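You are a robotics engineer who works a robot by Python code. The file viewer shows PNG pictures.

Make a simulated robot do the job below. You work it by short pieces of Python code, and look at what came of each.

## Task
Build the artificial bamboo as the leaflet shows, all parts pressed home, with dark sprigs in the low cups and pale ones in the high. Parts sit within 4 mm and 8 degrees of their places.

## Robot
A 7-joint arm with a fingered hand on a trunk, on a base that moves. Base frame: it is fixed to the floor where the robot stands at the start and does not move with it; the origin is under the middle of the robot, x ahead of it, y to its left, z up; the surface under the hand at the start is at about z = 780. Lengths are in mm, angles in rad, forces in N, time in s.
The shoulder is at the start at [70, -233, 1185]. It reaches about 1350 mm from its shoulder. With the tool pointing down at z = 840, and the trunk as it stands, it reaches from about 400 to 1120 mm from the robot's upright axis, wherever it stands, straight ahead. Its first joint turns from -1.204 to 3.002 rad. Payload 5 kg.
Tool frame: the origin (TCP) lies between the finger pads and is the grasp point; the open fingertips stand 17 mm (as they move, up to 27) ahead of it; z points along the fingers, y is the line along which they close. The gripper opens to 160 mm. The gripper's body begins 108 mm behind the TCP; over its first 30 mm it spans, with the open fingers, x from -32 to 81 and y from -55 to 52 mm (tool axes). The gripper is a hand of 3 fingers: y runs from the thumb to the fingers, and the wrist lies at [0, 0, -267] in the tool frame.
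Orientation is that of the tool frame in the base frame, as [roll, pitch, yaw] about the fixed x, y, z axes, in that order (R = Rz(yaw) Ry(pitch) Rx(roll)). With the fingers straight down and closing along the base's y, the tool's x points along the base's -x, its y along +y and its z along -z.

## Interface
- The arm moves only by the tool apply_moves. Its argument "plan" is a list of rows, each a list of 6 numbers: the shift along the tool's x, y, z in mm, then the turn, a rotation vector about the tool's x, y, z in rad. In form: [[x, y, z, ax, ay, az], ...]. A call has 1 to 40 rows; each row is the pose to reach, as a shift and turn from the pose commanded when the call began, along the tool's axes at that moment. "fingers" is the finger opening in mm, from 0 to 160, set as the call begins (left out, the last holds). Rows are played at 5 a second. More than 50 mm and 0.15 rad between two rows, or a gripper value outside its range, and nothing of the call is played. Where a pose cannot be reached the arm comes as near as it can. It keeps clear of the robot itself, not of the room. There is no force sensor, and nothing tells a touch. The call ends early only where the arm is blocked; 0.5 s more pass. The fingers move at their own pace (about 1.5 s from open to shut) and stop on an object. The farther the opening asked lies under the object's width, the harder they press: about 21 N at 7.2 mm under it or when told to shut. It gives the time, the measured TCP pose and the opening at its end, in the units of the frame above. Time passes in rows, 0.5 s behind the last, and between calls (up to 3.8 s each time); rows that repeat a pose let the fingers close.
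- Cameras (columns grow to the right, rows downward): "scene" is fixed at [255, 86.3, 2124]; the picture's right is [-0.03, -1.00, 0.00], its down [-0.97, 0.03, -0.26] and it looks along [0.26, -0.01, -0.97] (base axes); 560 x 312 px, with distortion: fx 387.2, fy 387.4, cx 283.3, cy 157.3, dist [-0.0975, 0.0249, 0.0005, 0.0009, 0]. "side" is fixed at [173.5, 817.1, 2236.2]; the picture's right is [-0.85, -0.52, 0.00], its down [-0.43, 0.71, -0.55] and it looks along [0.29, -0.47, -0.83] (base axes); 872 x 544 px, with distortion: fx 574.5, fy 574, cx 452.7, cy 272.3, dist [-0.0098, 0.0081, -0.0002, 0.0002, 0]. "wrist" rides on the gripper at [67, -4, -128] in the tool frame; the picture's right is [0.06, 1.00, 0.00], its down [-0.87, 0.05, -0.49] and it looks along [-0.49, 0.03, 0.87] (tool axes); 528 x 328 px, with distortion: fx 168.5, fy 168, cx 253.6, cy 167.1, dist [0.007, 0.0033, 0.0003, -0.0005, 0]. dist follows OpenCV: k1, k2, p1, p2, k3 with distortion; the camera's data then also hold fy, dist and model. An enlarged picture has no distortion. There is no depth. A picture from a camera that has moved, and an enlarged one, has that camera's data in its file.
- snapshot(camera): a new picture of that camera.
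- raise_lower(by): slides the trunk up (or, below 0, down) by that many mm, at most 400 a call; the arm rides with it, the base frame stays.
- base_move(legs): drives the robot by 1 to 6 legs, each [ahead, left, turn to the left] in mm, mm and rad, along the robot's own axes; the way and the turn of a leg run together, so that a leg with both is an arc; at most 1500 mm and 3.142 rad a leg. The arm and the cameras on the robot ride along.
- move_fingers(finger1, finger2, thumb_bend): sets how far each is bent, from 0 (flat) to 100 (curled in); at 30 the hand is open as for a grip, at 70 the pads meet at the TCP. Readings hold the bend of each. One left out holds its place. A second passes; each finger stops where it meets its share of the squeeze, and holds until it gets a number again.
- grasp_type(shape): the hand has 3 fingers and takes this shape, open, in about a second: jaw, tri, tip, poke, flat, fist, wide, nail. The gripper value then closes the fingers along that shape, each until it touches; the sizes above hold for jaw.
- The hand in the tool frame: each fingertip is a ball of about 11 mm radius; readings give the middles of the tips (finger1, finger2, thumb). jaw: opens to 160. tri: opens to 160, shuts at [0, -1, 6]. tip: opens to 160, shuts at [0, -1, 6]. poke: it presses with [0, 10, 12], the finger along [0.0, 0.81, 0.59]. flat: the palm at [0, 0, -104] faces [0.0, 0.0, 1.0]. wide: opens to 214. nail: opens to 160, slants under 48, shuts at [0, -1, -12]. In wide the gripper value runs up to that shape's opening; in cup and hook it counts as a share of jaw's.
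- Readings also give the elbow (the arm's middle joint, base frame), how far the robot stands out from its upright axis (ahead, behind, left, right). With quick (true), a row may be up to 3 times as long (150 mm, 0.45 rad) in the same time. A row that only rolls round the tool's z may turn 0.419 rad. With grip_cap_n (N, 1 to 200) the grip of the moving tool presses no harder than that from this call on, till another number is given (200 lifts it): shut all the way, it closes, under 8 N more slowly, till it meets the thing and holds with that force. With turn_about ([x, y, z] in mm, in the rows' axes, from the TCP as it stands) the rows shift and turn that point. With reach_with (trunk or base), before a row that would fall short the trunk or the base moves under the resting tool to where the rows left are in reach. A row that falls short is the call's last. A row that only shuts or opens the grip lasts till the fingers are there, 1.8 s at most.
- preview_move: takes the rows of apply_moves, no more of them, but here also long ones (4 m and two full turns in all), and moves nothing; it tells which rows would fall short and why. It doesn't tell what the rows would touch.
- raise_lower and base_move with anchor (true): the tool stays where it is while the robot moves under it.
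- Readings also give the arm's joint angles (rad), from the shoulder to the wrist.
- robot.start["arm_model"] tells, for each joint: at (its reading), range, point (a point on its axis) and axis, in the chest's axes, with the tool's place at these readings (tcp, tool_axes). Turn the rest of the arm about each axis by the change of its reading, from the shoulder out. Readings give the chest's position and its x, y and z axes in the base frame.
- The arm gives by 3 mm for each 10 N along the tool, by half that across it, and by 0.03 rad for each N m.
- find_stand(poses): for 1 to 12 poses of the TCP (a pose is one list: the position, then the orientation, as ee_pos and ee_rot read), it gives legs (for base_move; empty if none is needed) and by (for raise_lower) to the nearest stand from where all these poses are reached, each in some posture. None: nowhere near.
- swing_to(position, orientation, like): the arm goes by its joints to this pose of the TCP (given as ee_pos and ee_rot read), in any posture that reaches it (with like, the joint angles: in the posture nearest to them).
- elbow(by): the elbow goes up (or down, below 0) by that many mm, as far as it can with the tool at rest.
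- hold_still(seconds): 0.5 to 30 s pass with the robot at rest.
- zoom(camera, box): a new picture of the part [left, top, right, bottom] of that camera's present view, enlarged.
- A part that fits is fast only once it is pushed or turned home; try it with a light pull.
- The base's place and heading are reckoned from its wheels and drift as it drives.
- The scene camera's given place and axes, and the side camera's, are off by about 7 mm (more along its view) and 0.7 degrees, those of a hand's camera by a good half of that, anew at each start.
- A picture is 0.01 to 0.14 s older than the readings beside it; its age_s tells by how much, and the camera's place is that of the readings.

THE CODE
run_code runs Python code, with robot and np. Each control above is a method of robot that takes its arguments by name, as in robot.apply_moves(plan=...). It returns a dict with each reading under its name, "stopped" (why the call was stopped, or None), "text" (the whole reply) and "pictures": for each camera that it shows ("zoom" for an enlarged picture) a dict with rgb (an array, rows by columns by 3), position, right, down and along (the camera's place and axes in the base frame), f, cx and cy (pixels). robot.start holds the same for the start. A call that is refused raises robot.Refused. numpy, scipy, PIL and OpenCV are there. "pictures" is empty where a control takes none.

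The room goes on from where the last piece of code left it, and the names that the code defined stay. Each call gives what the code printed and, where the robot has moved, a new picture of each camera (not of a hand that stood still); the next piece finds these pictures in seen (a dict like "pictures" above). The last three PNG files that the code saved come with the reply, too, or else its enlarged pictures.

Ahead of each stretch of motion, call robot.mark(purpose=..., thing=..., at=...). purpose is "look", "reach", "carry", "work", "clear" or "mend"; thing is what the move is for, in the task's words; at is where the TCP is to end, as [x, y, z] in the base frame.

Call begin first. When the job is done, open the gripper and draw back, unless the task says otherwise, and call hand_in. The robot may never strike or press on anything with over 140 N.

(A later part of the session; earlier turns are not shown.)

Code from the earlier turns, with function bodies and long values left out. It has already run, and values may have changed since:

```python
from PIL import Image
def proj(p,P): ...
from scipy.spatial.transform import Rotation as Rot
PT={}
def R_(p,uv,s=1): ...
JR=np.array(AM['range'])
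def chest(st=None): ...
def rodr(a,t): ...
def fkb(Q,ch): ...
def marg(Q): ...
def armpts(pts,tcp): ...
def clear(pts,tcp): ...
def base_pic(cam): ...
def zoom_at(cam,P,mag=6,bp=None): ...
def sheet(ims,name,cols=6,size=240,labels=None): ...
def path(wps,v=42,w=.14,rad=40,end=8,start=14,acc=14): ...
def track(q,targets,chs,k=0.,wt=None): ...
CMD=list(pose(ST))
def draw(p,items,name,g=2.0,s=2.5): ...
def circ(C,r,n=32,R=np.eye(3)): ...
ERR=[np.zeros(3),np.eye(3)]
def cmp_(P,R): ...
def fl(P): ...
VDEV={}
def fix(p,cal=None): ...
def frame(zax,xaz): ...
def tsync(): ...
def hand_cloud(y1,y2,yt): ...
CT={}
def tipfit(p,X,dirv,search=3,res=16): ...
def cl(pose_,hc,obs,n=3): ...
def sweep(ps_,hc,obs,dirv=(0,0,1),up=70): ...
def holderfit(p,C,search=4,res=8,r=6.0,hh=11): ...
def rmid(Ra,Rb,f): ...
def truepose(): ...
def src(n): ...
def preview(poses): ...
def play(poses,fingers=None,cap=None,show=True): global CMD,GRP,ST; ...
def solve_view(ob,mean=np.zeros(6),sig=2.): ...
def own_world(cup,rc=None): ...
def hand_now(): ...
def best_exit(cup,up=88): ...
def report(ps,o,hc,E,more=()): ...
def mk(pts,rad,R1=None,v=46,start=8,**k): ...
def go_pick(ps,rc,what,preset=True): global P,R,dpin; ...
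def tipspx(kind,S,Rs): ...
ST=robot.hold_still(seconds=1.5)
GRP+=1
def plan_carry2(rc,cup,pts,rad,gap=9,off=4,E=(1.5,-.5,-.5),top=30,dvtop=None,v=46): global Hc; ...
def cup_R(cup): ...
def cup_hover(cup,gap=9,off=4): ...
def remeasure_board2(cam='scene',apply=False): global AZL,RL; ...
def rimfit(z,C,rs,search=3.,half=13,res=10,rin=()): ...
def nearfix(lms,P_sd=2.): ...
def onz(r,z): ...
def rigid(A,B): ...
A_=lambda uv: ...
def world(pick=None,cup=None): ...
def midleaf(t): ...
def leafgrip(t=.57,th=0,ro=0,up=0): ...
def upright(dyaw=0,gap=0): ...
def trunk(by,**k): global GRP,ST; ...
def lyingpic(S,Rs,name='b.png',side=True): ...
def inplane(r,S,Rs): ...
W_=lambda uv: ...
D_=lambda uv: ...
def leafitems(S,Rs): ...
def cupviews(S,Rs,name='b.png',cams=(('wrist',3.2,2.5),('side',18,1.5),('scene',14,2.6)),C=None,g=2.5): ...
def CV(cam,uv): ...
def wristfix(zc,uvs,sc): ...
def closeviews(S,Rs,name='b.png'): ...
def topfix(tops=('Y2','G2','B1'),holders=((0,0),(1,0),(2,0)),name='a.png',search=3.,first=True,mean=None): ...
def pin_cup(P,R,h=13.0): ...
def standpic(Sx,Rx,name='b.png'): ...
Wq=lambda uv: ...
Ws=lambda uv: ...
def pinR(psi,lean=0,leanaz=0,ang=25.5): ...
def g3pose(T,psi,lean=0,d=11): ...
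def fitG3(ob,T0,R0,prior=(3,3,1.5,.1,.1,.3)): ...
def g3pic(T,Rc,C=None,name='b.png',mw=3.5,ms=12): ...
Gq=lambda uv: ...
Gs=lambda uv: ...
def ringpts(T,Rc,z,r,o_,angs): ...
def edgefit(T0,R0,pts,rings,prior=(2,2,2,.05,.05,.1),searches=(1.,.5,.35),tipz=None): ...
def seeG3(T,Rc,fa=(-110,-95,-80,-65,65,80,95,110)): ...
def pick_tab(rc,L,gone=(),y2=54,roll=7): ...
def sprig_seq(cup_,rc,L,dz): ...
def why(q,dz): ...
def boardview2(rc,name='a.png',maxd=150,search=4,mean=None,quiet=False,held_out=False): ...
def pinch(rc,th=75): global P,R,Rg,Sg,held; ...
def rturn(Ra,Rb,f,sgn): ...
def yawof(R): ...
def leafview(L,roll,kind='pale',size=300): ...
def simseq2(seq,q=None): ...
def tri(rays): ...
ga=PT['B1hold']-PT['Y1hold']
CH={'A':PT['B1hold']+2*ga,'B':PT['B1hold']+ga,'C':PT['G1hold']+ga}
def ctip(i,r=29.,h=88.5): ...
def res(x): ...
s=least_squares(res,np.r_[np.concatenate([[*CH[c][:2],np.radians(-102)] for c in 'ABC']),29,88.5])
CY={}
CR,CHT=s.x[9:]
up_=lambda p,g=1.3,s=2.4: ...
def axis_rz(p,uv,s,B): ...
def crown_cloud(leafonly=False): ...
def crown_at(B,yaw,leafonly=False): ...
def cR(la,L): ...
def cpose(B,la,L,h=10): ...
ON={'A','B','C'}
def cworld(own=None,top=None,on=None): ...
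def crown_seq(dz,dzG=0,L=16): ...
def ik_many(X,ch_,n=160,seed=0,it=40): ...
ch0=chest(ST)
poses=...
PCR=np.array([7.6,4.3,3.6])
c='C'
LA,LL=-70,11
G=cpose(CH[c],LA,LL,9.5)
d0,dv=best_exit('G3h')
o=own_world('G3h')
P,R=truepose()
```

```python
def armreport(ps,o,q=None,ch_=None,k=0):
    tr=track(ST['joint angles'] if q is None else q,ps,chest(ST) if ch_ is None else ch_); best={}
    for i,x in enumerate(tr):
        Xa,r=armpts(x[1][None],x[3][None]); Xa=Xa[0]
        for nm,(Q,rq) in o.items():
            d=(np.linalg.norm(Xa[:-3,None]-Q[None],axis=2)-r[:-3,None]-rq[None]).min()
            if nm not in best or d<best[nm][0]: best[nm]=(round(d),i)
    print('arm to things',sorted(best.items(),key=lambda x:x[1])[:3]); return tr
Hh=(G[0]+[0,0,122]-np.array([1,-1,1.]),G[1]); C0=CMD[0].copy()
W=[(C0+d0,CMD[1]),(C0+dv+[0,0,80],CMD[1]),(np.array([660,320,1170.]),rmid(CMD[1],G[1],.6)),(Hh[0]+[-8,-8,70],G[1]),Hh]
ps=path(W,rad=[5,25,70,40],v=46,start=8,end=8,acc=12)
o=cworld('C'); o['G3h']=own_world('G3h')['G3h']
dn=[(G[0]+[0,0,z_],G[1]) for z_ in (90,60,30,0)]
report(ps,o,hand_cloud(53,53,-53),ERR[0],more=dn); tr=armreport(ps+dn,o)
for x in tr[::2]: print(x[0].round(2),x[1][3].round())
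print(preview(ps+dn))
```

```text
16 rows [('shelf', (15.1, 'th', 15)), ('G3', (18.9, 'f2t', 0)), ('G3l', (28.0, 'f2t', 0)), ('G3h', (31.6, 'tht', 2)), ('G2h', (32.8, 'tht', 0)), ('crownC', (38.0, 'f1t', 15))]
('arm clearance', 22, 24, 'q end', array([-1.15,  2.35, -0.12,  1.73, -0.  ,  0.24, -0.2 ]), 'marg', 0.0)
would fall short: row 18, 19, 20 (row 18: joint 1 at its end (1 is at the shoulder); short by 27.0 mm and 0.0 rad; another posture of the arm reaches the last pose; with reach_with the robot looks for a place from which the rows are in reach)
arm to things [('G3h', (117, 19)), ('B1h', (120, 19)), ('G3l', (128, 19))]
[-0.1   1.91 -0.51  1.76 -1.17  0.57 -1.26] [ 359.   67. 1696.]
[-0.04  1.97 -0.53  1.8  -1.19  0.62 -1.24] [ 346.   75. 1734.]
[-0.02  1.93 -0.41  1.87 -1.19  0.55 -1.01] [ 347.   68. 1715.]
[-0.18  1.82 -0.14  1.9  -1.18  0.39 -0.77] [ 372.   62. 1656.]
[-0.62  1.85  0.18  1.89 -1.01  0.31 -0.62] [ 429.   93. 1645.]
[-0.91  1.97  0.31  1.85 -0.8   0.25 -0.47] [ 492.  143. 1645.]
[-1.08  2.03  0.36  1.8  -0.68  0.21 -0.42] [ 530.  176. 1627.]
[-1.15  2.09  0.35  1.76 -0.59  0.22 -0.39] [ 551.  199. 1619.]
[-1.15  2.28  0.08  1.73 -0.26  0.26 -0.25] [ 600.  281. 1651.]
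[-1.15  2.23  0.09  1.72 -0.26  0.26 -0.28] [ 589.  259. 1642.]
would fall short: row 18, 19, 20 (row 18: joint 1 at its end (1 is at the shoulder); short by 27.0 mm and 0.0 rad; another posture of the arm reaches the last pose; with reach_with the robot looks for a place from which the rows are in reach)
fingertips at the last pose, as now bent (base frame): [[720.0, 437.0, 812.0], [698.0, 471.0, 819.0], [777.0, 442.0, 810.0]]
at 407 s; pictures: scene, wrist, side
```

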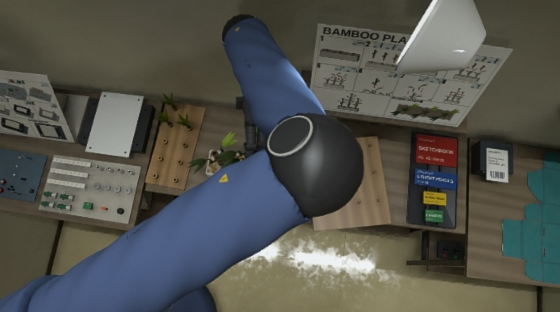

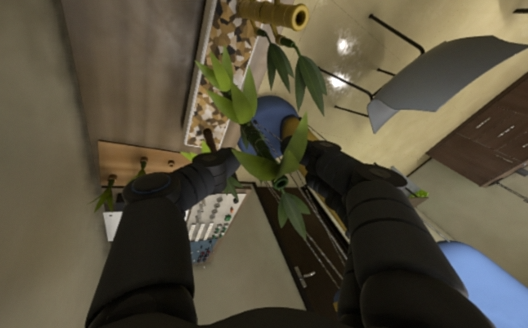

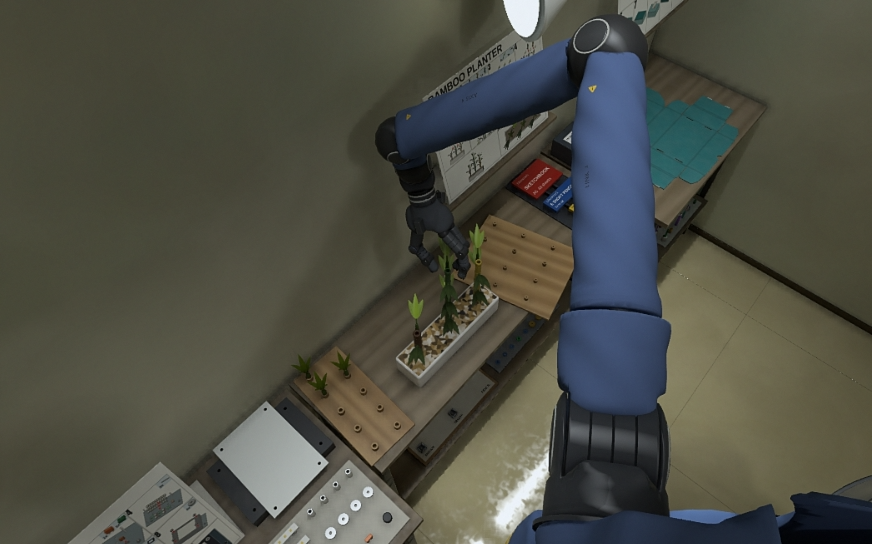

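```python
def track2(q,targets,ch_,k=.0):
    q=np.array(q,float); out=[]; lo=JR[:,0]+.005; hi=JR[:,1]-.005
    for X in targets:
        q=track(q,[X],ch_)[0][0]
        if k:
            p,r,pts,axs=[x[0] for x in fkb(q[None],ch_)]; J=np.vstack([np.cross(axs,p-pts).T/1000,.3*axs.T]); n=np.linalg.svd(J)[2][-1]
            g=np.maximum(0,.45-(q-lo))-np.maximum(0,.45-(hi-q)); q=np.clip(q+n*np.clip(k*(n@g),-.06,.06),lo,hi)
        o=track(q,[X],ch_)[0]; q=o[0]; out.append(o)
    return out
def simseq3(seq,k=.3,q=None,verbose=True):
    q=np.array(ST['joint angles']) if q is None else q; cur=(CMD[0],CMD[1]); ch0=chest(ST); dz0=0; res=[]
    for nm,X,dz in seq:
        if dz!=dz0: cur=(cur[0]+[0,0,dz-dz0],cur[1]); dz0=dz
        ch_=(ch0[0]+[0,0,dz],ch0[1]); n=max(2,int(np.linalg.norm(X[0]-cur[0])/35)+1,int(Rot.from_matrix(X[1]@cur[1].T).magnitude()/.12)+1)
        L=[(cur[0]+(X[0]-cur[0])*f,rmid(cur[1],X[1],f)) for f in np.arange(1,n+1)/n]; o=track2(q,L+[X],ch_,k); q=o[-1][0]; cur=X
        m=min(marg(x[0]) for x in o); cc=min(clear(x[1][None],x[3])[0] for x in o); res.append((nm,round(float(m),2),round(max(x[2] for x in o))))
        if verbose: print(' ',nm,dz,'marg',round(float(m),2),q.round(2),'clr',round(cc),'err',round(max(x[2] for x in o),1),'elbow',o[-1][1][3].round())
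    return res
def crown_seq(dz,dzG=None,laG=130):
    g=cpose(CH['C'],-70,11); s=[('exit',(CMD[0]+[0,0,85],CMD[1]),0),('across',(g[0]+[0,0,122-dz],g[1]),0)]
    for c,top,la,L,lp,dzp in (('C','Y2',-70,11,-67.6,dz),('B','B1',-166,18,124.4,dz),('A','G3',-160,20,laG,dz if dzG is None else dzG)):
        g=cpose(CH[c],la,L); p=cpose(CT[top],lp,L)
        s+=[(c+' over',(g[0]+[0,0,115],g[1]),dz),(c+' pick',g,dz),(c+' up',(g[0]+[0,0,120],g[1]),dz),(top+' over',(p[0]+[0,0,40],p[1]),dzp),(top+' put',p,dzp),(top+' exit',(p[0]+[0,0,105],p[1]),dzp)]
    return s
for dz in (-160,-200,-240,-280):
    for k in (0,.4): print(dz,k,simseq3(crown_seq(dz),k,verbose=False))
```

```text
-160 0 [('exit', 0.25, 0), ('across', 0.26, 0), ('C over', 0.34, 0), ('C pick', 0.07, 0), ('C up', 0.14, 0), ('Y2 over', 0.17, 0), ('Y2 put', 0.41, 0), ('Y2 exit', 0.32, 0), ('B over', 0.01, 0), ('B pick', 0.06, 0), ('B up', 0.0, 0), ('B1 over', 0.0, 30), ('B1 put', 0.06, 0), ('B1 exit', 0.03, 0), ('A over', 0.01, 0), ('A pick', 0.02, 0), ('A up', 0.09, 0), ('G3 over', 0.0, 2), ('G3 put', 0.17, 0), ('G3 exit', 0.11, 0)]
-160 0.4 [('exit', 0.31, 0), ('across', 0.39, 0), ('C over', 0.38, 0), ('C pick', 0.12, 0), ('C up', 0.2, 0), ('Y2 over', 0.3, 0), ('Y2 put', 0.33, 0), ('Y2 exit', 0.25, 0), ('B over', 0.03, 0), ('B pick', 0.11, 0), ('B up', 0.09, 0), ('B1 over', 0.0, 30), ('B1 put', 0.14, 0), ('B1 exit', 0.11, 0), ('A over', 0.13, 0), ('A pick', 0.08, 0), ('A up', 0.15, 0), ('G3 over', 0.17, 0), ('G3 put', 0.17, 0), ('G3 exit', 0.17, 0)]
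-200 0 [('exit', 0.25, 0), ('across', 0.26, 0), ('C over', 0.44, 0), ('C pick', 0.17, 0), ('C up', 0.24, 0), ('Y2 over', 0.14, 0), ('Y2 put', 0.39, 0), ('Y2 exit', 0.3, 0), ('B over', 0.01, 0), ('B pick', 0.06, 0), ('B up', 0.0, 0), ('B1 over', 0.0, 53), ('B1 put', 0.04, 0), ('B1 exit', 0.01, 0), ('A over', 0.01, 0), ('A pick', 0.12, 0), ('A up', 0.18, 0), ('G3 over', 0.02, 0), ('G3 put', 0.15, 0), ('G3 exit', 0.08, 0)]
-200 0.4 [('exit', 0.31, 0), ('across', 0.39, 0), ('C over', 0.47, 0), ('C pick', 0.21, 0), ('C up', 0.29, 0), ('Y2 over', 0.3, 0), ('Y2 put', 0.33, 0), ('Y2 exit', 0.26, 0), ('B over', 0.02, 0), ('B pick', 0.09, 0), ('B up', 0.07, 0), ('B1 over', 0.0, 78), ('B1 put', 0.12, 0), ('B1 exit', 0.11, 0), ('A over', 0.13, 0), ('A pick', 0.17, 0), ('A up', 0.24, 0), ('G3 over', 0.19, 0), ('G3 put', 0.18, 0), ('G3 exit', 0.18, 0)]
-240 0 [('exit', 0.25, 0), ('across', 0.26, 0), ('C over', 0.49, 0), ('C pick', 0.27, 0), ('C up', 0.34, 0), ('Y2 over', 0.12, 0), ('Y2 put', 0.31, 0), ('Y2 exit', 0.22, 0), ('B over', 0.0, 0), ('B pick', 0.06, 0), ('B up', 0.0, 0), ('B1 over', 0.0, 48), ('B1 put', 0.02, 0), ('B1 exit', 0.0, 0), ('A over', 0.02, 0), ('A pick', 0.22, 0), ('A up', 0.28, 0), ('G3 over', 0.01, 0), ('G3 put', 0.03, 0), ('G3 exit', 0.0, 0)]
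-240 0.4 [('exit', 0.31, 0), ('across', 0.39, 0), ('C over', 0.51, 0), ('C pick', 0.3, 0), ('C up', 0.38, 0), ('Y2 over', 0.29, 0), ('Y2 put', 0.32, 0), ('Y2 exit', 0.24, 0), ('B over', 0.01, 0), ('B pick', 0.08, 0), ('B up', 0.05, 0), ('B1 over', 0.0, 48), ('B1 put', 0.11, 0), ('B1 exit', 0.11, 0), ('A over', 0.13, 0), ('A pick', 0.26, 0), ('A up', 0.33, 0), ('G3 over', 0.2, 0), ('G3 put', 0.19, 0), ('G3 exit', 0.14, 0)]
-280 0 [('exit', 0.25, 0), ('across', 0.25, 0), ('C over', 0.45, 0), ('C pick', 0.37, 0), ('C up', 0.44, 0), ('Y2 over', 0.1, 0), ('Y2 put', 0.2, 0), ('Y2 exit', 0.1, 0), ('B over', 0.0, 0), ('B pick', 0.06, 0), ('B up', 0.0, 0), ('B1 over', 0.0, 168), ('B1 put', 0.0, 159), ('B1 exit', 0.0, 209), ('A over', 0.0, 191), ('A pick', 0.01, 0), ('A up', 0.01, 0), ('G3 over', 0.0, 78), ('G3 put', 0.02, 0), ('G3 exit', 0.0, 0)]
-280 0.4 [('exit', 0.31, 0), ('across', 0.39, 0), ('C over', 0.48, 0), ('C pick', 0.4, 0), ('C up', 0.47, 0), ('Y2 over', 0.25, 0), ('Y2 put', 0.28, 0), ('Y2 exit', 0.19, 0), ('B over', 0.23, 0), ('B pick', 0.33, 0), ('B up', 0.37, 0), ('B1 over', 0.11, 0), ('B1 put', 0.11, 0), ('B1 exit', 0.11, 0), ('A over', 0.14, 0), ('A pick', 0.35, 0), ('A up', 0.41, 0), ('G3 over', 0.17, 0), ('G3 put', 0.19, 0), ('G3 exit', 0.1, 0)]
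at 407 s; pictures: none, as the robot has not moved
```

```python
def crown_seq(dz):
    gC=cpose(CH['C'],-70,11); pY=cpose(CT['Y2'],-67.6,11); gB=cpose(CH['B'],-166,18); pB=cpose(CT['B1'],124.4,18); gA=cpose(CH['A'],-160,20); pG=cpose(CT['G3'],130,20)
    U=lambda X,z,d=(0,0): (X[0]+[d[0],d[1],z],X[1]); V=lambda p,R:(np.array(p,float),R)
    return [('exit',U(CMD,85),0),('across',U(gC,122-dz),0),('C over',U(gC,122),dz),('C pick',gC,dz),('C up',U(gC,130),dz),('m',V((650,290,1170),gC[1]),dz),('m',V((580,180,1225),gC[1]),dz),('Y2 hi',U(pY,130),dz),('Y2 put',pY,dz),('Y2 exit',U(pY,130),dz),
      ('m',V((585,200,1215),rmid(pY[1],gB[1],.2)),dz),('m',V((720,440,1100),rmid(pY[1],gB[1],.8)),dz),('B over',U(gB,122),dz),('B pick',gB,dz),('B up',U(gB,130),dz),('m',V((650,400,1060),rmid(gB[1],pB[1],.6)),dz),('B1 over',U(pB,70),dz),('B1 put',pB,dz),('B1 exit',U(pB,110),dz),
      ('m',V((720,430,1060),rmid(pB[1],gA[1],.7)),dz),('A over',U(gA,122),dz),('A pick',gA,dz),('A up',U(gA,130),dz),('m',V((680,320,1150),rmid(gA[1],pG[1],.5)),dz),('G3 over',U(pG,70),dz),('G3 put',pG,dz),('G3 exit',U(pG,110),dz)]
for dz in (-190,-220,-250):
    for k in (0,.3): print(dz,k,[(a,b) if not e_ else (a,b,e_) for a,b,e_ in simseq3(crown_seq(dz),k,verbose=False)])
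simseq3(crown_seq(-220),.15);
```

```text
-190 0 [('exit', 0.25), ('across', 0.26), ('C over', 0.43), ('C pick', 0.15), ('C up', 0.22), ('m', 0.0), ('m', 0.0), ('Y2 hi', 0.02), ('Y2 put', 0.11), ('Y2 exit', 0.06), ('m', 0.02), ('m', 0.0), ('B over', 0.23), ('B pick', 0.09), ('B up', 0.17), ('m', 0.03), ('B1 over', 0.0), ('B1 put', 0.03), ('B1 exit', 0.01), ('m', 0.01), ('A over', 0.31), ('A pick', 0.1), ('A up', 0.17), ('m', 0.01), ('G3 over', 0.02), ('G3 put', 0.04), ('G3 exit', 0.0)]
-190 0.3 [('exit', 0.31), ('across', 0.37), ('C over', 0.46), ('C pick', 0.18), ('C up', 0.27), ('m', 0.38), ('m', 0.24), ('Y2 hi', 0.25), ('Y2 put', 0.29), ('Y2 exit', 0.27), ('m', 0.27), ('m', 0.34), ('B over', 0.34), ('B pick', 0.14), ('B up', 0.23), ('m', 0.14), ('B1 over', 0.11), ('B1 put', 0.11), ('B1 exit', 0.11), ('m', 0.12), ('A over', 0.3), ('A pick', 0.14), ('A up', 0.22), ('m', 0.25), ('G3 over', 0.2), ('G3 put', 0.17), ('G3 exit', 0.18)]
-220 0 [('exit', 0.25), ('across', 0.26), ('C over', 0.5), ('C pick', 0.22), ('C up', 0.3), ('m', 0.0), ('m', 0.0), ('Y2 hi', 0.02), ('Y2 put', 0.09), ('Y2 exit', 0.04), ('m', 0.01), ('m', 0.0), ('B over', 0.27), ('B pick', 0.18), ('B up', 0.26), ('m', 0.07), ('B1 over', 0.0), ('B1 put', 0.02), ('B1 exit', 0.0), ('m', 0.02), ('A over', 0.3), ('A pick', 0.17), ('A up', 0.24), ('m', 0.0), ('G3 over', 0.0), ('G3 put', 0.02), ('G3 exit', 0.0)]
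-220 0.3 [('exit', 0.31), ('across', 0.37), ('C over', 0.52), ('C pick', 0.25), ('C up', 0.33), ('m', 0.34), ('m', 0.21), ('Y2 hi', 0.21), ('Y2 put', 0.26), ('Y2 exit', 0.23), ('m', 0.24), ('m', 0.31), ('B over', 0.34), ('B pick', 0.22), ('B up', 0.3), ('m', 0.14), ('B1 over', 0.11), ('B1 put', 0.11), ('B1 exit', 0.11), ('m', 0.12), ('A over', 0.29), ('A pick', 0.21), ('A up', 0.29), ('m', 0.26), ('G3 over', 0.2), ('G3 put', 0.18), ('G3 exit', 0.15)]
-250 0 [('exit', 0.25), ('across', 0.25), ('C over', 0.47), ('C pick', 0.3), ('C up', 0.37), ('m', 0.0), ('m', 0.0), ('Y2 hi', 0.01), ('Y2 put', 0.08), ('Y2 exit', 0.03), ('m', 0.01), ('m', 0.03), ('B over', 0.25), ('B pick', 0.25), ('B up', 0.33), ('m', 0.05), ('B1 over', 0.0), ('B1 put', 0.02), ('B1 exit', 0.0), ('m', 0.02), ('A over', 0.3), ('A pick', 0.25), ('A up', 0.32), ('m', 0.01), ('G3 over', 0.0), ('G3 put', 0.02), ('G3 exit', 0.0)]
-250 0.3 [('exit', 0.31), ('across', 0.36), ('C over', 0.51), ('C pick', 0.32), ('C up', 0.4), ('m', 0.32), ('m', 0.18), ('Y2 hi', 0.18), ('Y2 put', 0.23), ('Y2 exit', 0.2), ('m', 0.2), ('m', 0.28), ('B over', 0.34), ('B pick', 0.29), ('B up', 0.37), ('m', 0.14), ('B1 over', 0.11), ('B1 put', 0.11), ('B1 exit', 0.11), ('m', 0.13), ('A over', 0.29), ('A pick', 0.28), ('A up', 0.35), ('m', 0.27), ('G3 over', 0.17), ('G3 put', 0.2), ('G3 exit', 0.13)]
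  exit 0 marg 0.29 [-0.07  2.03 -0.52  1.8  -1.16  0.68 -1.25] clr 50 err 0.0 elbow [ 349.   90. 1764.]
  across 0 marg 0.32 [-0.64  2.03  0.23  1.9  -0.91  0.36 -0.39] clr 34 err 0.0 elbow [ 469.  149. 1719.]
  C over -220 marg 0.52 [-0.64  2.03  0.23  1.9  -0.91  0.36 -0.39] clr 34 err 0.0 elbow [ 469.  149. 1499.]
  C pick -220 marg 0.24 [-0.91  2.06  0.27  1.84 -0.71  0.27 -0.39] clr 34 err 0.0 elbow [ 518.  177. 1452.]
  C up -220 marg 0.32 [-0.61  2.05  0.21  1.91 -0.9   0.37 -0.38] clr 34 err 0.0 elbow [ 467.  152. 1508.]
  m -220 marg 0.25 [ 0.23  2.14 -0.35  1.97 -1.2   0.66 -0.67] clr 42 err 0.0 elbow [ 261.   90. 1607.]
  m -220 marg 0.24 [ 0.4   2.32 -0.62  1.92 -1.19  0.79 -0.92] clr 114 err 0.0 elbow [ 164.  111. 1664.]
  Y2 hi -220 marg 0.24 [ 0.42  2.33 -0.83  1.84 -1.14  0.77 -1.12] clr 80 err 0.0 elbow [ 156.  105. 1657.]
  Y2 put -220 marg 0.27 [ 0.48  2.19 -0.97  1.88 -1.03  0.59 -1.06] clr 60 err 0.0 elbow [ 180.   63. 1590.]
  Y2 exit -220 marg 0.24 [ 0.42  2.33 -0.83  1.84 -1.13  0.77 -1.12] clr 75 err 0.0 elbow [ 156.  106. 1658.]
  m -220 marg 0.24 [ 0.48  2.29 -0.64  1.97 -1.16  0.75 -0.55] clr 96 err 0.0 elbow [ 149.   91. 1639.]
  m -220 marg 0.32 [-0.01  1.95  0.    2.17 -1.08  0.18  1.02] clr 115 err 0.1 elbow [ 344.   77. 1520.]
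  B over -220 marg 0.34 [-0.66  2.08  0.27  2.13 -0.81 -0.15  1.49] clr 92 err 0.0 elbow [ 483.  169. 1513.]
  B pick -220 marg 0.21 [-0.94  2.12  0.29  2.05 -0.6  -0.27  1.45] clr 92 err 0.0 elbow [ 537.  203. 1462.]
  B up -220 marg 0.29 [-0.63  2.1   0.24  2.14 -0.79 -0.13  1.5 ] clr 92 err 0.0 elbow [ 481.  173. 1525.]
  m -220 marg 0.14 [-0.11  2.07 -0.01  2.37 -1.17 -0.06  2.27] clr 107 err 0.0 elbow [ 360.  114. 1576.]
  B1 over -220 marg 0.11 [ 0.11  2.15 -0.33  2.41 -1.18 -0.02  2.64] clr 152 err 0.0 elbow [ 293.  105. 1612.]
  B1 put -220 marg 0.11 [-0.02  2.08 -0.35  2.39 -1.12 -0.17  2.65] clr 155 err 0.0 elbow [ 336.  102. 1577.]
  B1 exit -220 marg 0.11 [ 0.14  2.25 -0.33  2.4  -1.13  0.07  2.62] clr 167 err 0.0 elbow [ 268.  128. 1656.]
  m -220 marg 0.12 [-0.17  2.12 -0.04  2.26 -0.93 -0.04  1.77] clr 128 err 0.0 elbow [ 373.  133. 1594.]
  A over -220 marg 0.29 [-0.67  2.14  0.18  2.   -0.64 -0.06  1.32] clr 27 err 0.0 elbow [ 494.  192. 1534.]
  A pick -220 marg 0.21 [-0.94  2.16  0.23  1.92 -0.47 -0.16  1.29] clr 27 err 0.0 elbow [ 547.  219. 1472.]
  A up -220 marg 0.29 [-0.65  2.14  0.18  2.   -0.65 -0.05  1.32] clr 27 err 0.0 elbow [ 490.  191. 1538.]
  m -220 marg 0.26 [ 0.27  2.16 -0.32  2.26 -1.08  0.1   1.79] clr 41 err 0.0 elbow [ 247.   90. 1613.]
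  G3 over -220 marg 0.2 [ 0.52  2.36 -0.56  2.29 -1.19  0.21  2.18] clr 163 err 0.0 elbow [ 112.  109. 1664.]
  G3 put -220 marg 0.18 [ 0.51  2.29 -0.66  2.33 -1.15  0.07  2.22] clr 194 err 0.0 elbow [ 141.   89. 1636.]
  G3 exit -220 marg 0.16 [ 0.52  2.41 -0.52  2.26 -1.21  0.28  2.15] clr 206 err 0.0 elbow [  98.  124. 1681.]
at 407 s; pictures: none, as the robot has not moved
```

```python
Hh=(G[0]+[0,0,322]-np.array([0,-1,1.]),G[1]); C0=CMD[0].copy()
W=[(C0+d0*.7,CMD[1]),(C0+dv+[0,0,76],CMD[1]),(np.array([650,300,1185.]),rmid(CMD[1],G[1],.5)),Hh]
ps=path(W,rad=[5,28,70],v=46,start=10,end=14,acc=12)
report(ps,o,hand_cloud(53,53,-53),ERR[0]); report(ps[:4],o,hand_now(),ERR[0])
assert preview(ps).startswith('every row')
robot.mark(purpose='reach',thing='crown',at=fl(G[0]))
play(ps,fingers=84); print(ST['bend'],ST['fingertips'])
```

```text
12 rows [('shelf', (14.1, 'th', 11)), ('G3', (18.9, 'f2t', 0)), ('G3l', (27.9, 'f2t', 0)), ('G2h', (33.7, 'tht', 0)), ('G3h', (34.7, 'tht', 2)), ('G2l', (169.2, 'f1t', 7))]
('arm clearance', 34, 11, 'q end', array([-0.71,  2.  ,  0.3 ,  1.89, -0.93,  0.32, -0.4 ]), 'marg', 0.27)
every row is in reach
4 rows [('G3', (13.9, 'tht', 0)), ('G3h', (15.7, 'f1t', 1)), ('G2h', (27.3, 'tht', 0)), ('G3l', (35.6, 'f2t', 1))]
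('arm clearance', 52, 0, 'q end', array([-0.01,  1.96, -0.45,  1.85, -1.19,  0.59, -1.09]), 'marg', 0.27)
every row is in reach
t 410.4 rows 12 tcp [ 748.7  446.2 1138.4] err [-0.27 -1.04  1.25] rot err(mrad) [-1. -1.  3.] gap 84.1 q [-0.65  2.05  0.2   1.92 -0.86  0.34 -0.38] elb [ 470.  161. 1725.]
[49.0, 49.0, 49.0] [[15.2, 52.2, 6.0], [-14.8, 52.6, 6.8], [0.1, -54.8, 5.6]]
at 410 s; pictures: scene, wrist, side
```

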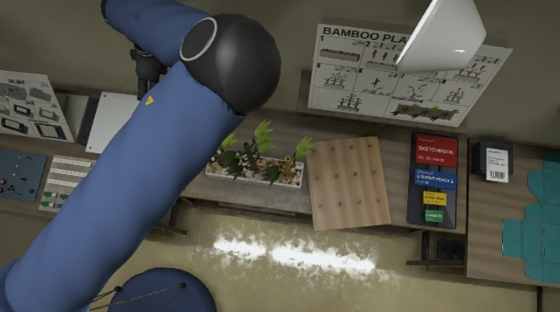

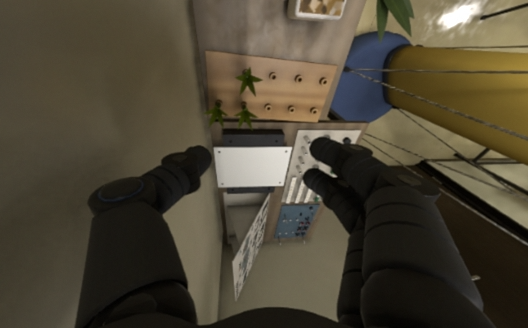

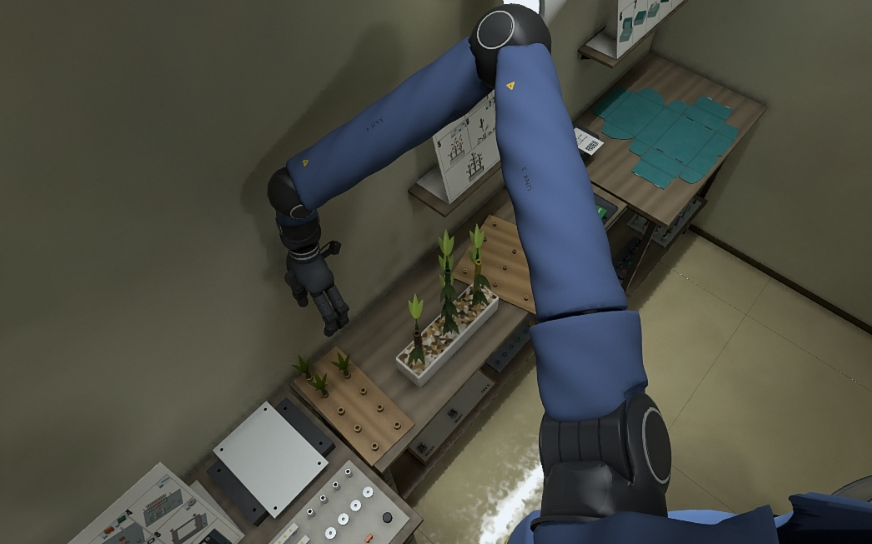

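```python
trunk(-200)
def ctips(B,Rc,cams=('wrist',),search=3,minscore=.2,mag=6):
    obs=[];ims=[];lb=[]
    for cam in cams:
        bp=base_pic(cam); o_=fix(bp)['position']
        for i in range(5):
            X=B+Rc@ctip(i,CR,CHT); dv=Rc@(ctip(i,CR,CHT)-np.r_[ctip(i,CR*.35)[:2],55]); dv/=np.linalg.norm(dv); w=(X-o_)/np.linalg.norm(X-o_)
            if w@fix(bp)['along']<.3: continue
            p=zoom_at(cam,X,mag if cam=='wrist' else 10,bp)
            if p is None: continue
            Q,uv,v=tipfit(p,X,dv,search); ok=tipfit.last>minscore and abs(w@dv)<.93; ims.append(v); lb.append(f'{cam[:2]}{i} {tipfit.last} {abs(w@dv):.2f}{"" if ok else " x"}')
            if ok: obs.append((i,cam,p,uv,X))
    return obs,ims,lb
def crown_items(B,Rc):
    return [(np.array([B+Rc@ctip(i,CR,CHT) for i in range(5)]),(255,0,0)),(circ(B,6.2,16,Rc),(0,0,255)),(circ(B+Rc@[0,0,-12],4,16,Rc),(255,0,255)),(circ(B+Rc@[0,0,25],2.9,12,Rc),(255,128,0))]
RZ=lambda a: rodr([0,0,1],np.radians(a))
def cview(c,mean=None,search=4,own=True,name='a.png'):
    mean=np.zeros(6) if mean is None else mean; VDEV[GRP]=mean.copy(); bw=base_pic('wrist')
    for sr in (search,1.6):
        ob=[];ims=[];lb=[]; cam=fix(bw)
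        for k in HOLD:
            X=HOLD[k]; d=X-cam['position']
            if d@cam['along']<40 or np.linalg.norm(d)>330 or np.linalg.norm(d[:2])>1.7*abs(d[2]): continue
            u,v=proj(cam,X)[0]
            if not(12<u<516 and 14<v<314): continue
            p=zoom_at('wrist',X,5,bw); Q,uv,v=holderfit(p,X,sr,r=8.8,hh=16); ok=holderfit.last[0]>.4 and holderfit.last[1]>.1; ims.append(v); lb.append(f'{k} {holderfit.last}')
            if ok: ob.append((k,p,uv,X,.25))
        for k in sorted(ON):
            if k==c and not own: continue
            o_,i2,l2=ctips(CH[k],RZ(CY[k]),search=min(sr,3.5)); ims+=i2; lb+=[k+x for x in l2]
            ob+=[(k+str(i),p,uv,X,.4) for i,cm,p,uv,X in o_]
        s_=solve_view(ob,mean,2.5)
    if name: sheet(ims,name,8,170,lb)
    P,R=truepose(); print('view dev',s_.x[:3],(1000*s_.x[3:]).round(1),'cost',round(s_.cost,1),[(o_[0],round(float(np.linalg.norm(s_.fun[2*i:2*i+2])*o_[4]),1)) for i,o_ in enumerate(ob)],'true-cmd',P-CMD[0],(1000*Rot.from_matrix(R@CMD[1].T).as_rotvec()).round()); return P,R
gb=PT['G1hold']-PT['B1hold']
HOLD={'b1':PT['B1hold'],'g1':PT['G1hold'],'y1':PT['Y1hold'],'h4':PT['Y1hold']+gb,'h5':PT['Y1hold']-ga,'h6':PT['Y1hold']+gb-ga,'A':CH['A'],'B':CH['B'],'C':CH['C']}
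P,R=cview('C',np.array([-1.,0,-1,0,0,0]))
q=zoom_at('wrist',CH['C']+[0,0,30],2.2); draw(q,sum([crown_items(CH[k],RZ(CY[k])) for k in ON],[])+[(circ(X,8.8),(0,255,255)) for X in HOLD.values()],'b.png',2,2.5);
```

```text
trunk moved -198.0 tcp [750.5 446.8 939.7] err [ 1.53 -0.44  0.55] None q [-0.66  2.05  0.2   1.91 -0.86  0.34 -0.38]
view dev [-2.2   0.17  0.58] [ 3.2 -3.   2.7] cost 10.7 [('b1', 0.1), ('g1', 0.1), ('h4', 0.1), ('A', 0.2), ('A3', 0.9), ('A4', 0.3), ('B1', 0.9), ('B3', 0.7), ('C0', 0.5), ('C1', 0.4), ('C3', 0.3), ('C4', 0.6)] true-cmd [ 1.47 -0.18 -1.32] [-10.  -2.   0.]
at 413 s; pictures: scene, wrist, side, a.png, b.png
```

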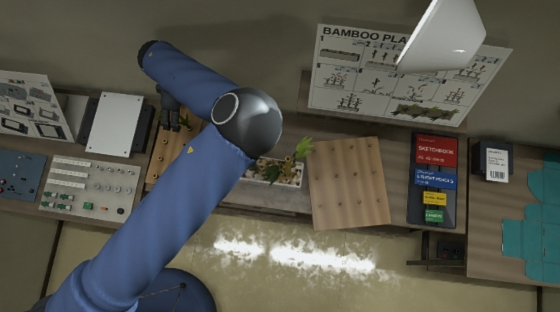

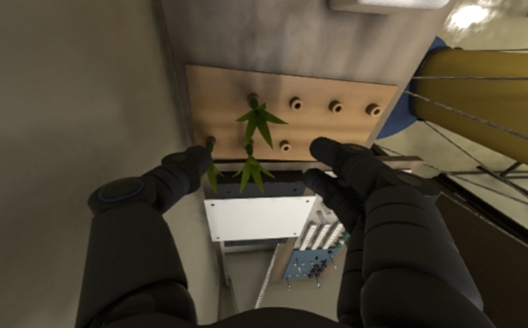

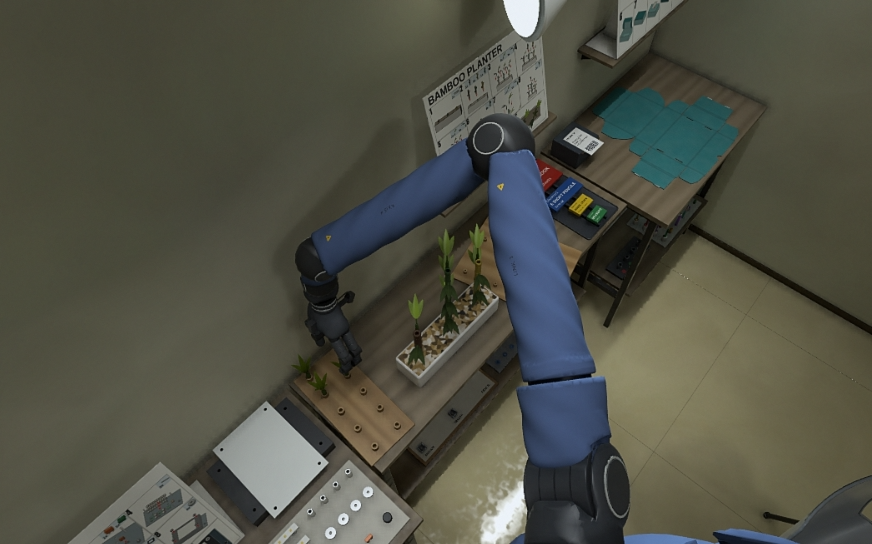

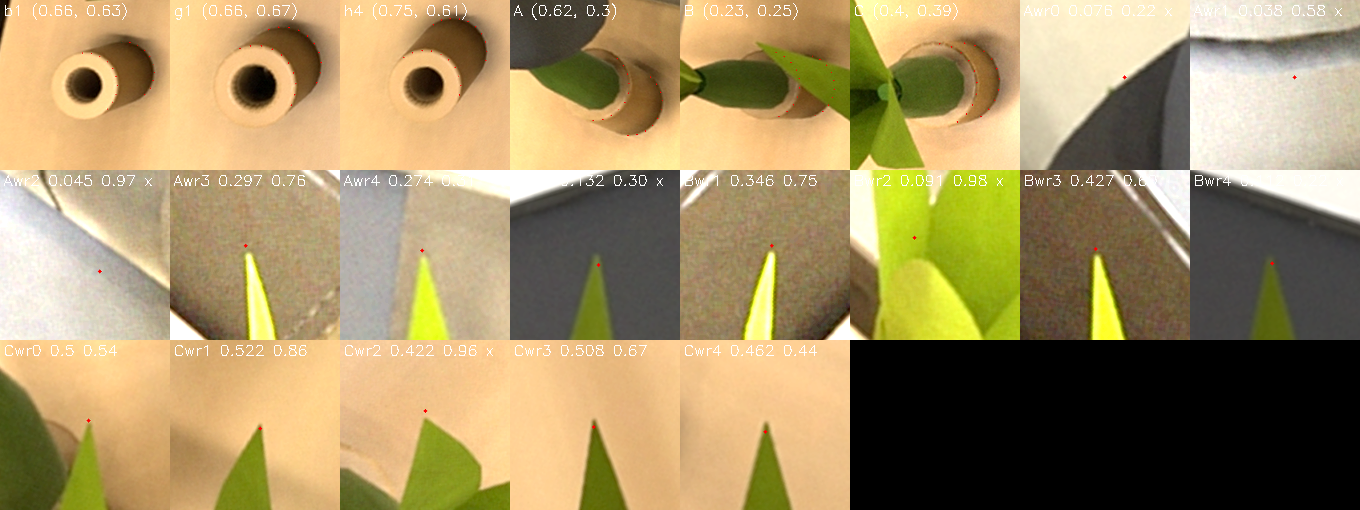

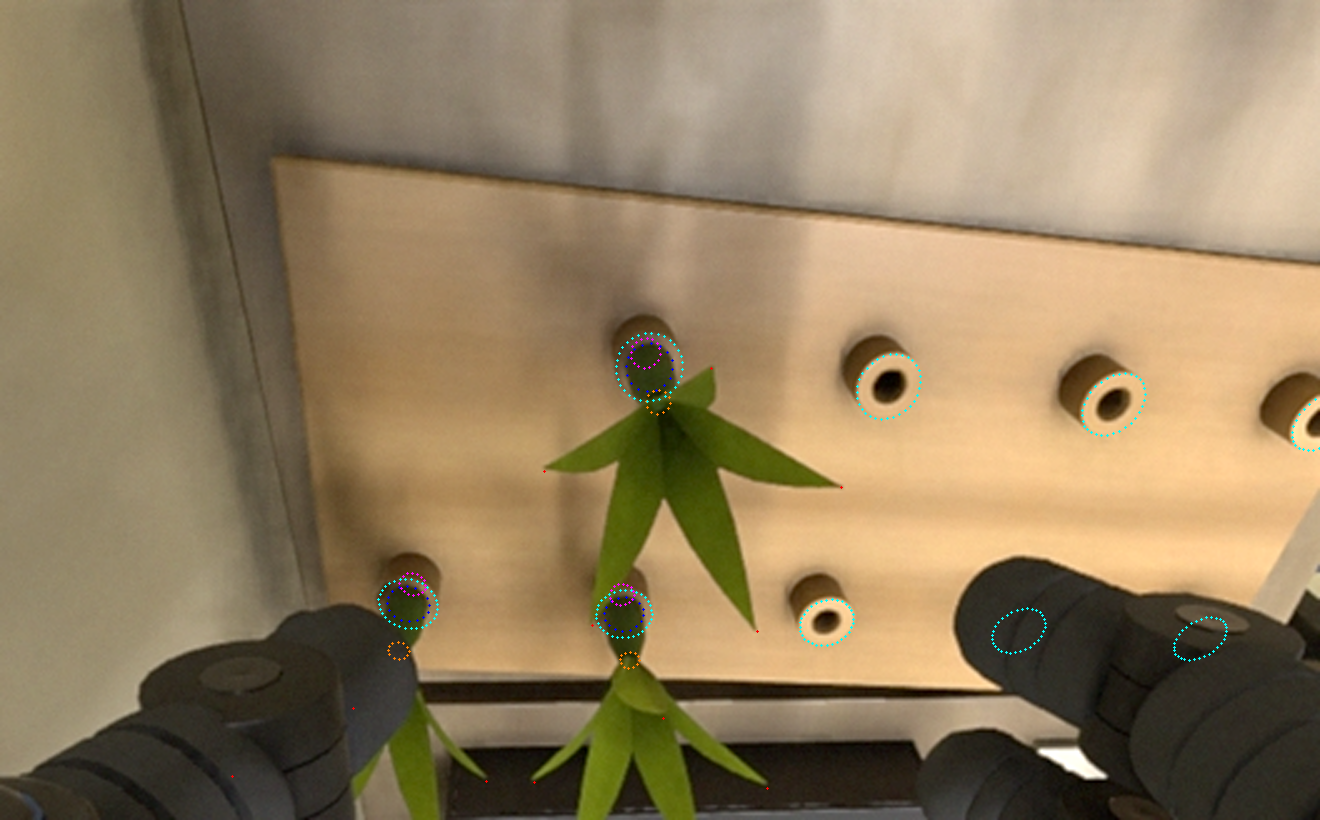

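```python
tsync(); vd=VDEV[GRP].copy()
ps=path([cmp_(G[0]+[0,0,90],G[1]),cmp_(*G)],v=30,rad=15,end=5,start=12)
o=cworld('C'); report(ps,o,hand_now(),ERR[0]); armreport(ps,o); print(np.array([p for p,r in ps]).round(1))
assert preview(ps).startswith('every row')
play(ps)
P,R=cview('C',vd,search=3)
def cerr(c,P,R,h=9.5): d=R.T@(CH[c]+[0,0,h]-(P+R@PCR)); e_=frame([0,0,1],LA).T@(R@d); print('stem from pinch point: toward lean, toward thumb, up',e_); return R@d
dC=cerr('C',P,R)
def cpic(c,B=None,Rc=None,extra=()):
    B=CH[c] if B is None else B; Rc=RZ(CY[c]) if Rc is None else Rc; it=crown_items(B,Rc)+list(extra)
    cpic.q=q=zoom_at('wrist',B+Rc@[0,0,45],2); cpic.z=z=zoom_at('wrist',B+[0,0,-2],7)
    Image.fromarray(np.hstack([draw(q,it,None,2.5,2.5)[:816,220:1100],draw(z,it,None,2.5,2.5)[:816,400:920]])).save('b.png')
cpic('C',extra=[(circ(CH['C'],8.8),(0,255,255))])
```

```text
7 rows [('board', (7.0, 'tht', 6)), ('crownC', (8.7, 'f1t', 2)), ('shelf', (12.8, 'th', 0)), ('crownA', (24.4, 'th', 2))]
('arm clearance', 34, 6, 'q end', array([-0.95,  2.06,  0.26,  1.82, -0.67,  0.26, -0.39]), 'marg', 0.2)
every row is in reach
arm to things [('G3l', (133, 6)), ('G3h', (140, 6)), ('crownC', (141, 6))]
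[[748.5 446.9 928.1]
 [747.6 446.5 906. ]
 [747.5 446.4 879. ]
 [747.5 446.4 854.2]
 [747.5 446.4 834.7]
 [747.5 446.4 822.7]
 [747.5 446.4 817.5]]
t 414.9 rows 7 tcp [747.8 445.9 815.4] err [ 0.3  -0.52 -2.07] rot err(mrad) [-5. -1.  2.] gap 84.1 q [-0.94  2.07  0.25  1.83 -0.67  0.26 -0.39] elb [ 520.  188. 1472.]
view dev [-1.04  1.03 -0.14] [ 9.6 -5.9  1.6] cost 21.8 [('b1', 0.1), ('h4', 0.4), ('A', 0.5), ('B', 0.3), ('A4', 0.8), ('B0', 0.2), ('B4', 0.4), ('C1', 2.3), ('C3', 1.1), ('C4', 0.3)] true-cmd [ 2.29 -1.58 -2.41] [-17.  -3.   2.]
stem from pinch point: toward lean, toward thumb, up [-1.63 -0.29  1.06]
at 415 s; pictures: scene, wrist, side, a.png, b.png
```

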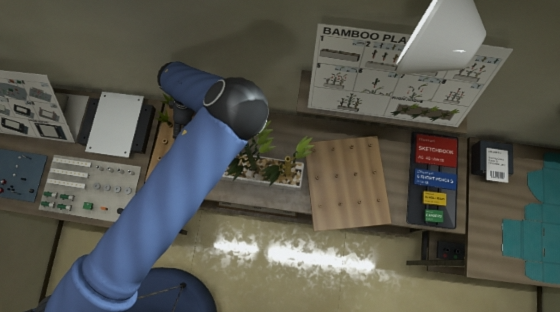

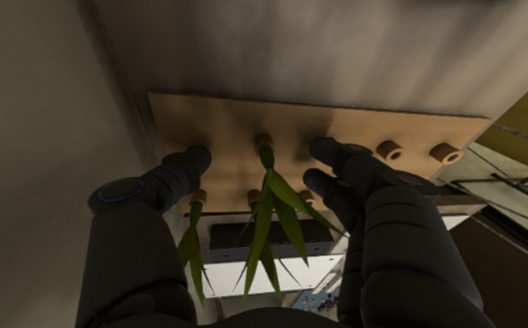

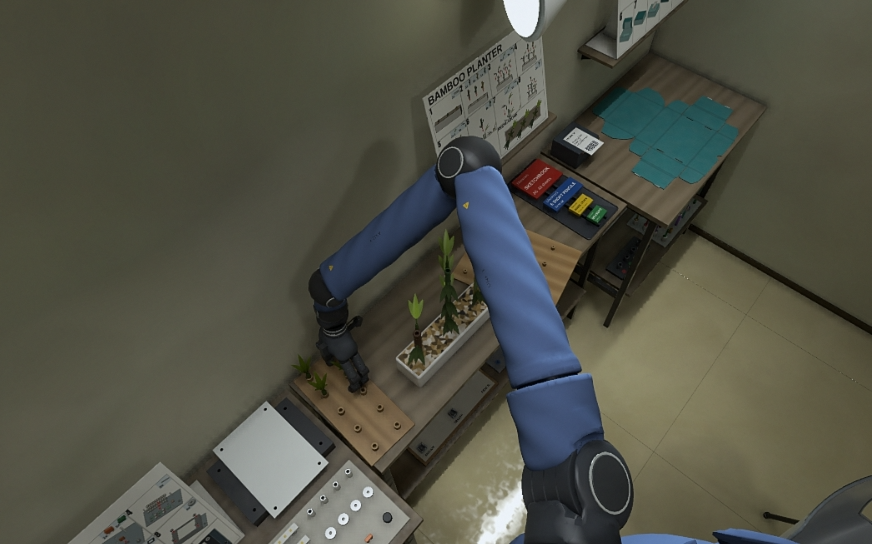

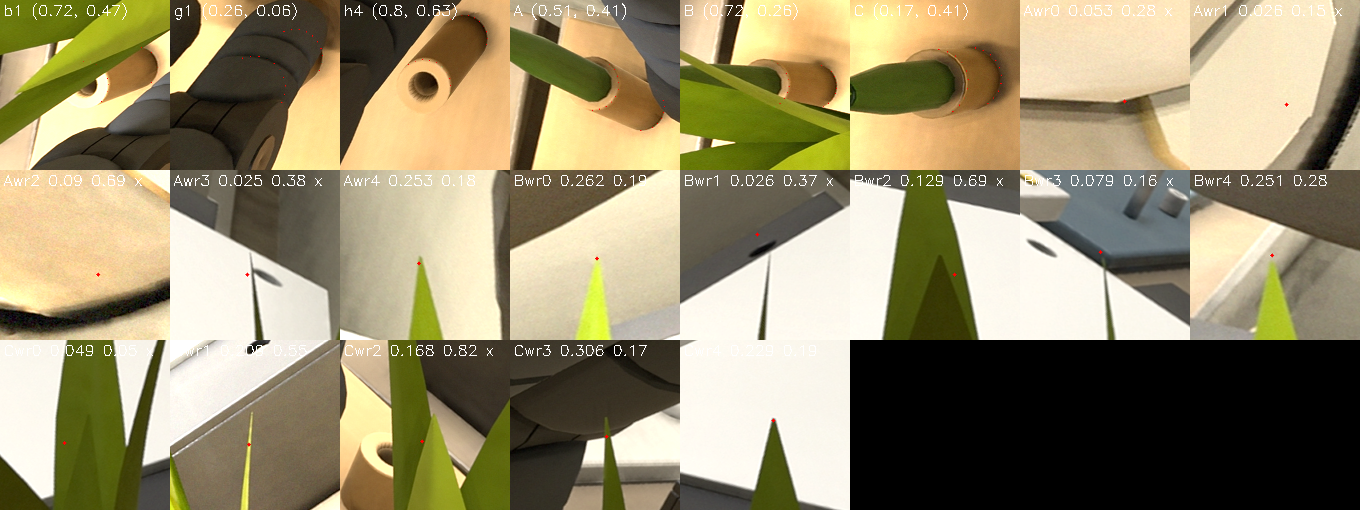

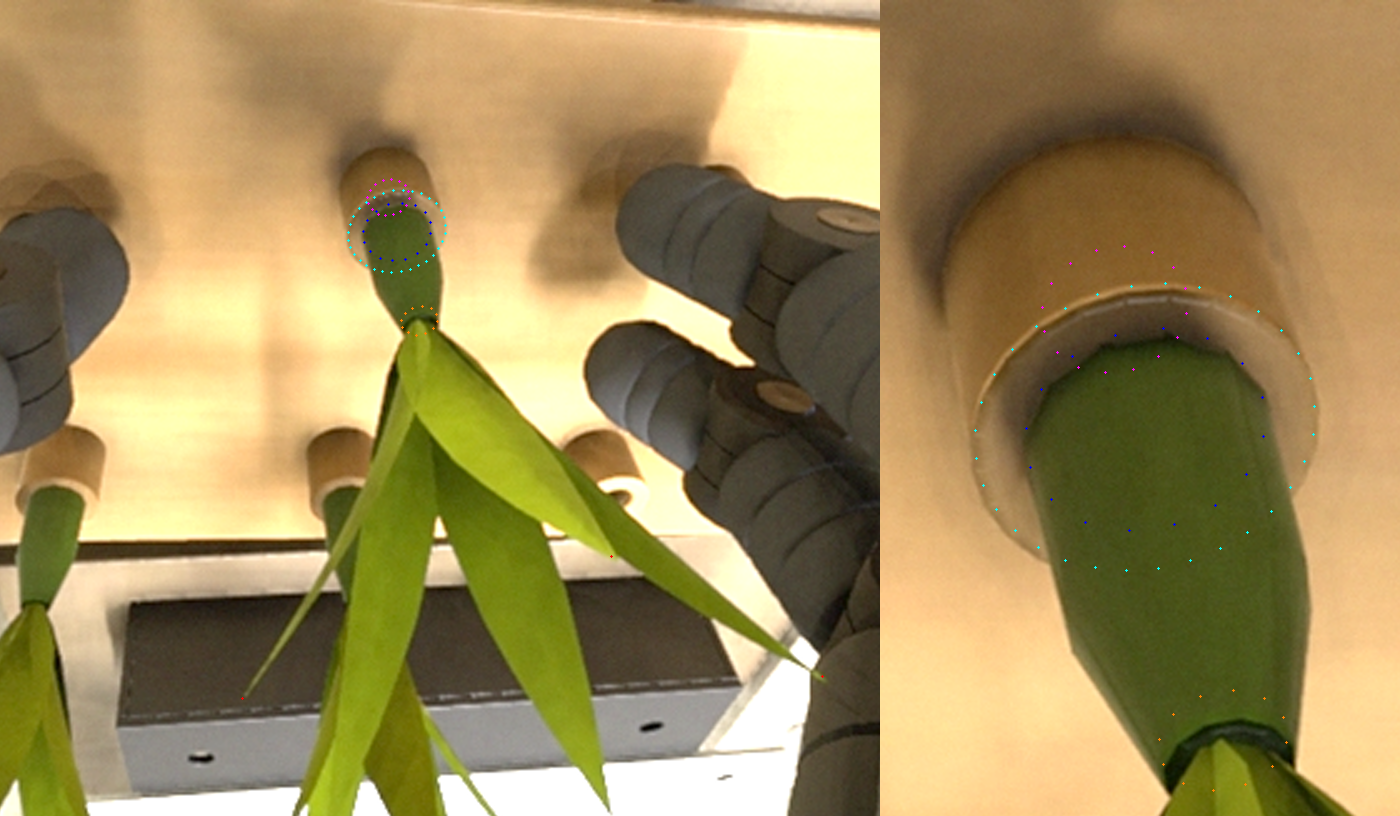

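```python
z=cpic.z
for nm,uv in dict(bl=(1027,445),br=(1266,392),ml=(1072,650),mr=(1310,585),nl=(1166,780),nr=(1296,750)).items(): print(nm,axis_rz(z,(uv[0]-880+400,uv[1]),2.5,CH['C']),end='; ')
q=cpic.q
for i,uv in ((1,(244,698)),(2,(612,557)),(3,(824,678)),(4,(610,815))):
    o_,d_=R_(q,(uv[0]+220,uv[1]),2.5); X=CH['C']+RZ(CY['C'])@ctip(i,CR,CHT); print(i,(o_+d_*((X-o_)@d_)-X).round(2),end=' ')
vd=VDEV[GRP].copy(); play([(CMD[0]+(dC+[0,0,.8])*.85,CMD[1])])
P,R=cview('C',vd,search=2,own=False); dC=cerr('C',P,R,10.3); cpic('C',extra=[(circ(CH['C'],8.8),(0,255,255))])
```

```text
bl (6.1, -0.9); br (-6.5, -0.0); ml (5.9, 16.5); mr (-5.8, 16.1); nl (2.9, 26.8); nr (-3.0, 26.9); 1 [-0.14  0.04  0.02] 2 [-0.03  0.04  0.08] 3 [-0.12  0.02  0.16] 4 [ 0.45 -0.06 -0.45] t 415.4 rows 1 tcp [747.3 447.4 818.4] err [ 0.51 -0.23 -0.65] rot err(mrad) [-6. -2.  4.] gap 84.1 q [-0.93  2.07  0.25  1.84 -0.67  0.25 -0.38] elb [ 520.  188. 1472.]
view dev [-1.2   0.58 -0.33] [ 8.2 -5.4  2.7] cost 2.7 [('b1', 0.1), ('h4', 0.1), ('A', 0.2), ('B', 0.2), ('A4', 0.4), ('B0', 0.3), ('B4', 0.6)] true-cmd [ 2.03 -0.79 -2.67] [-15.  -5.   0.]
stem from pinch point: toward lean, toward thumb, up [ 0.6  -0.07  0.56]
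at 415 s; pictures: scene, wrist, side, a.png, b.png
```

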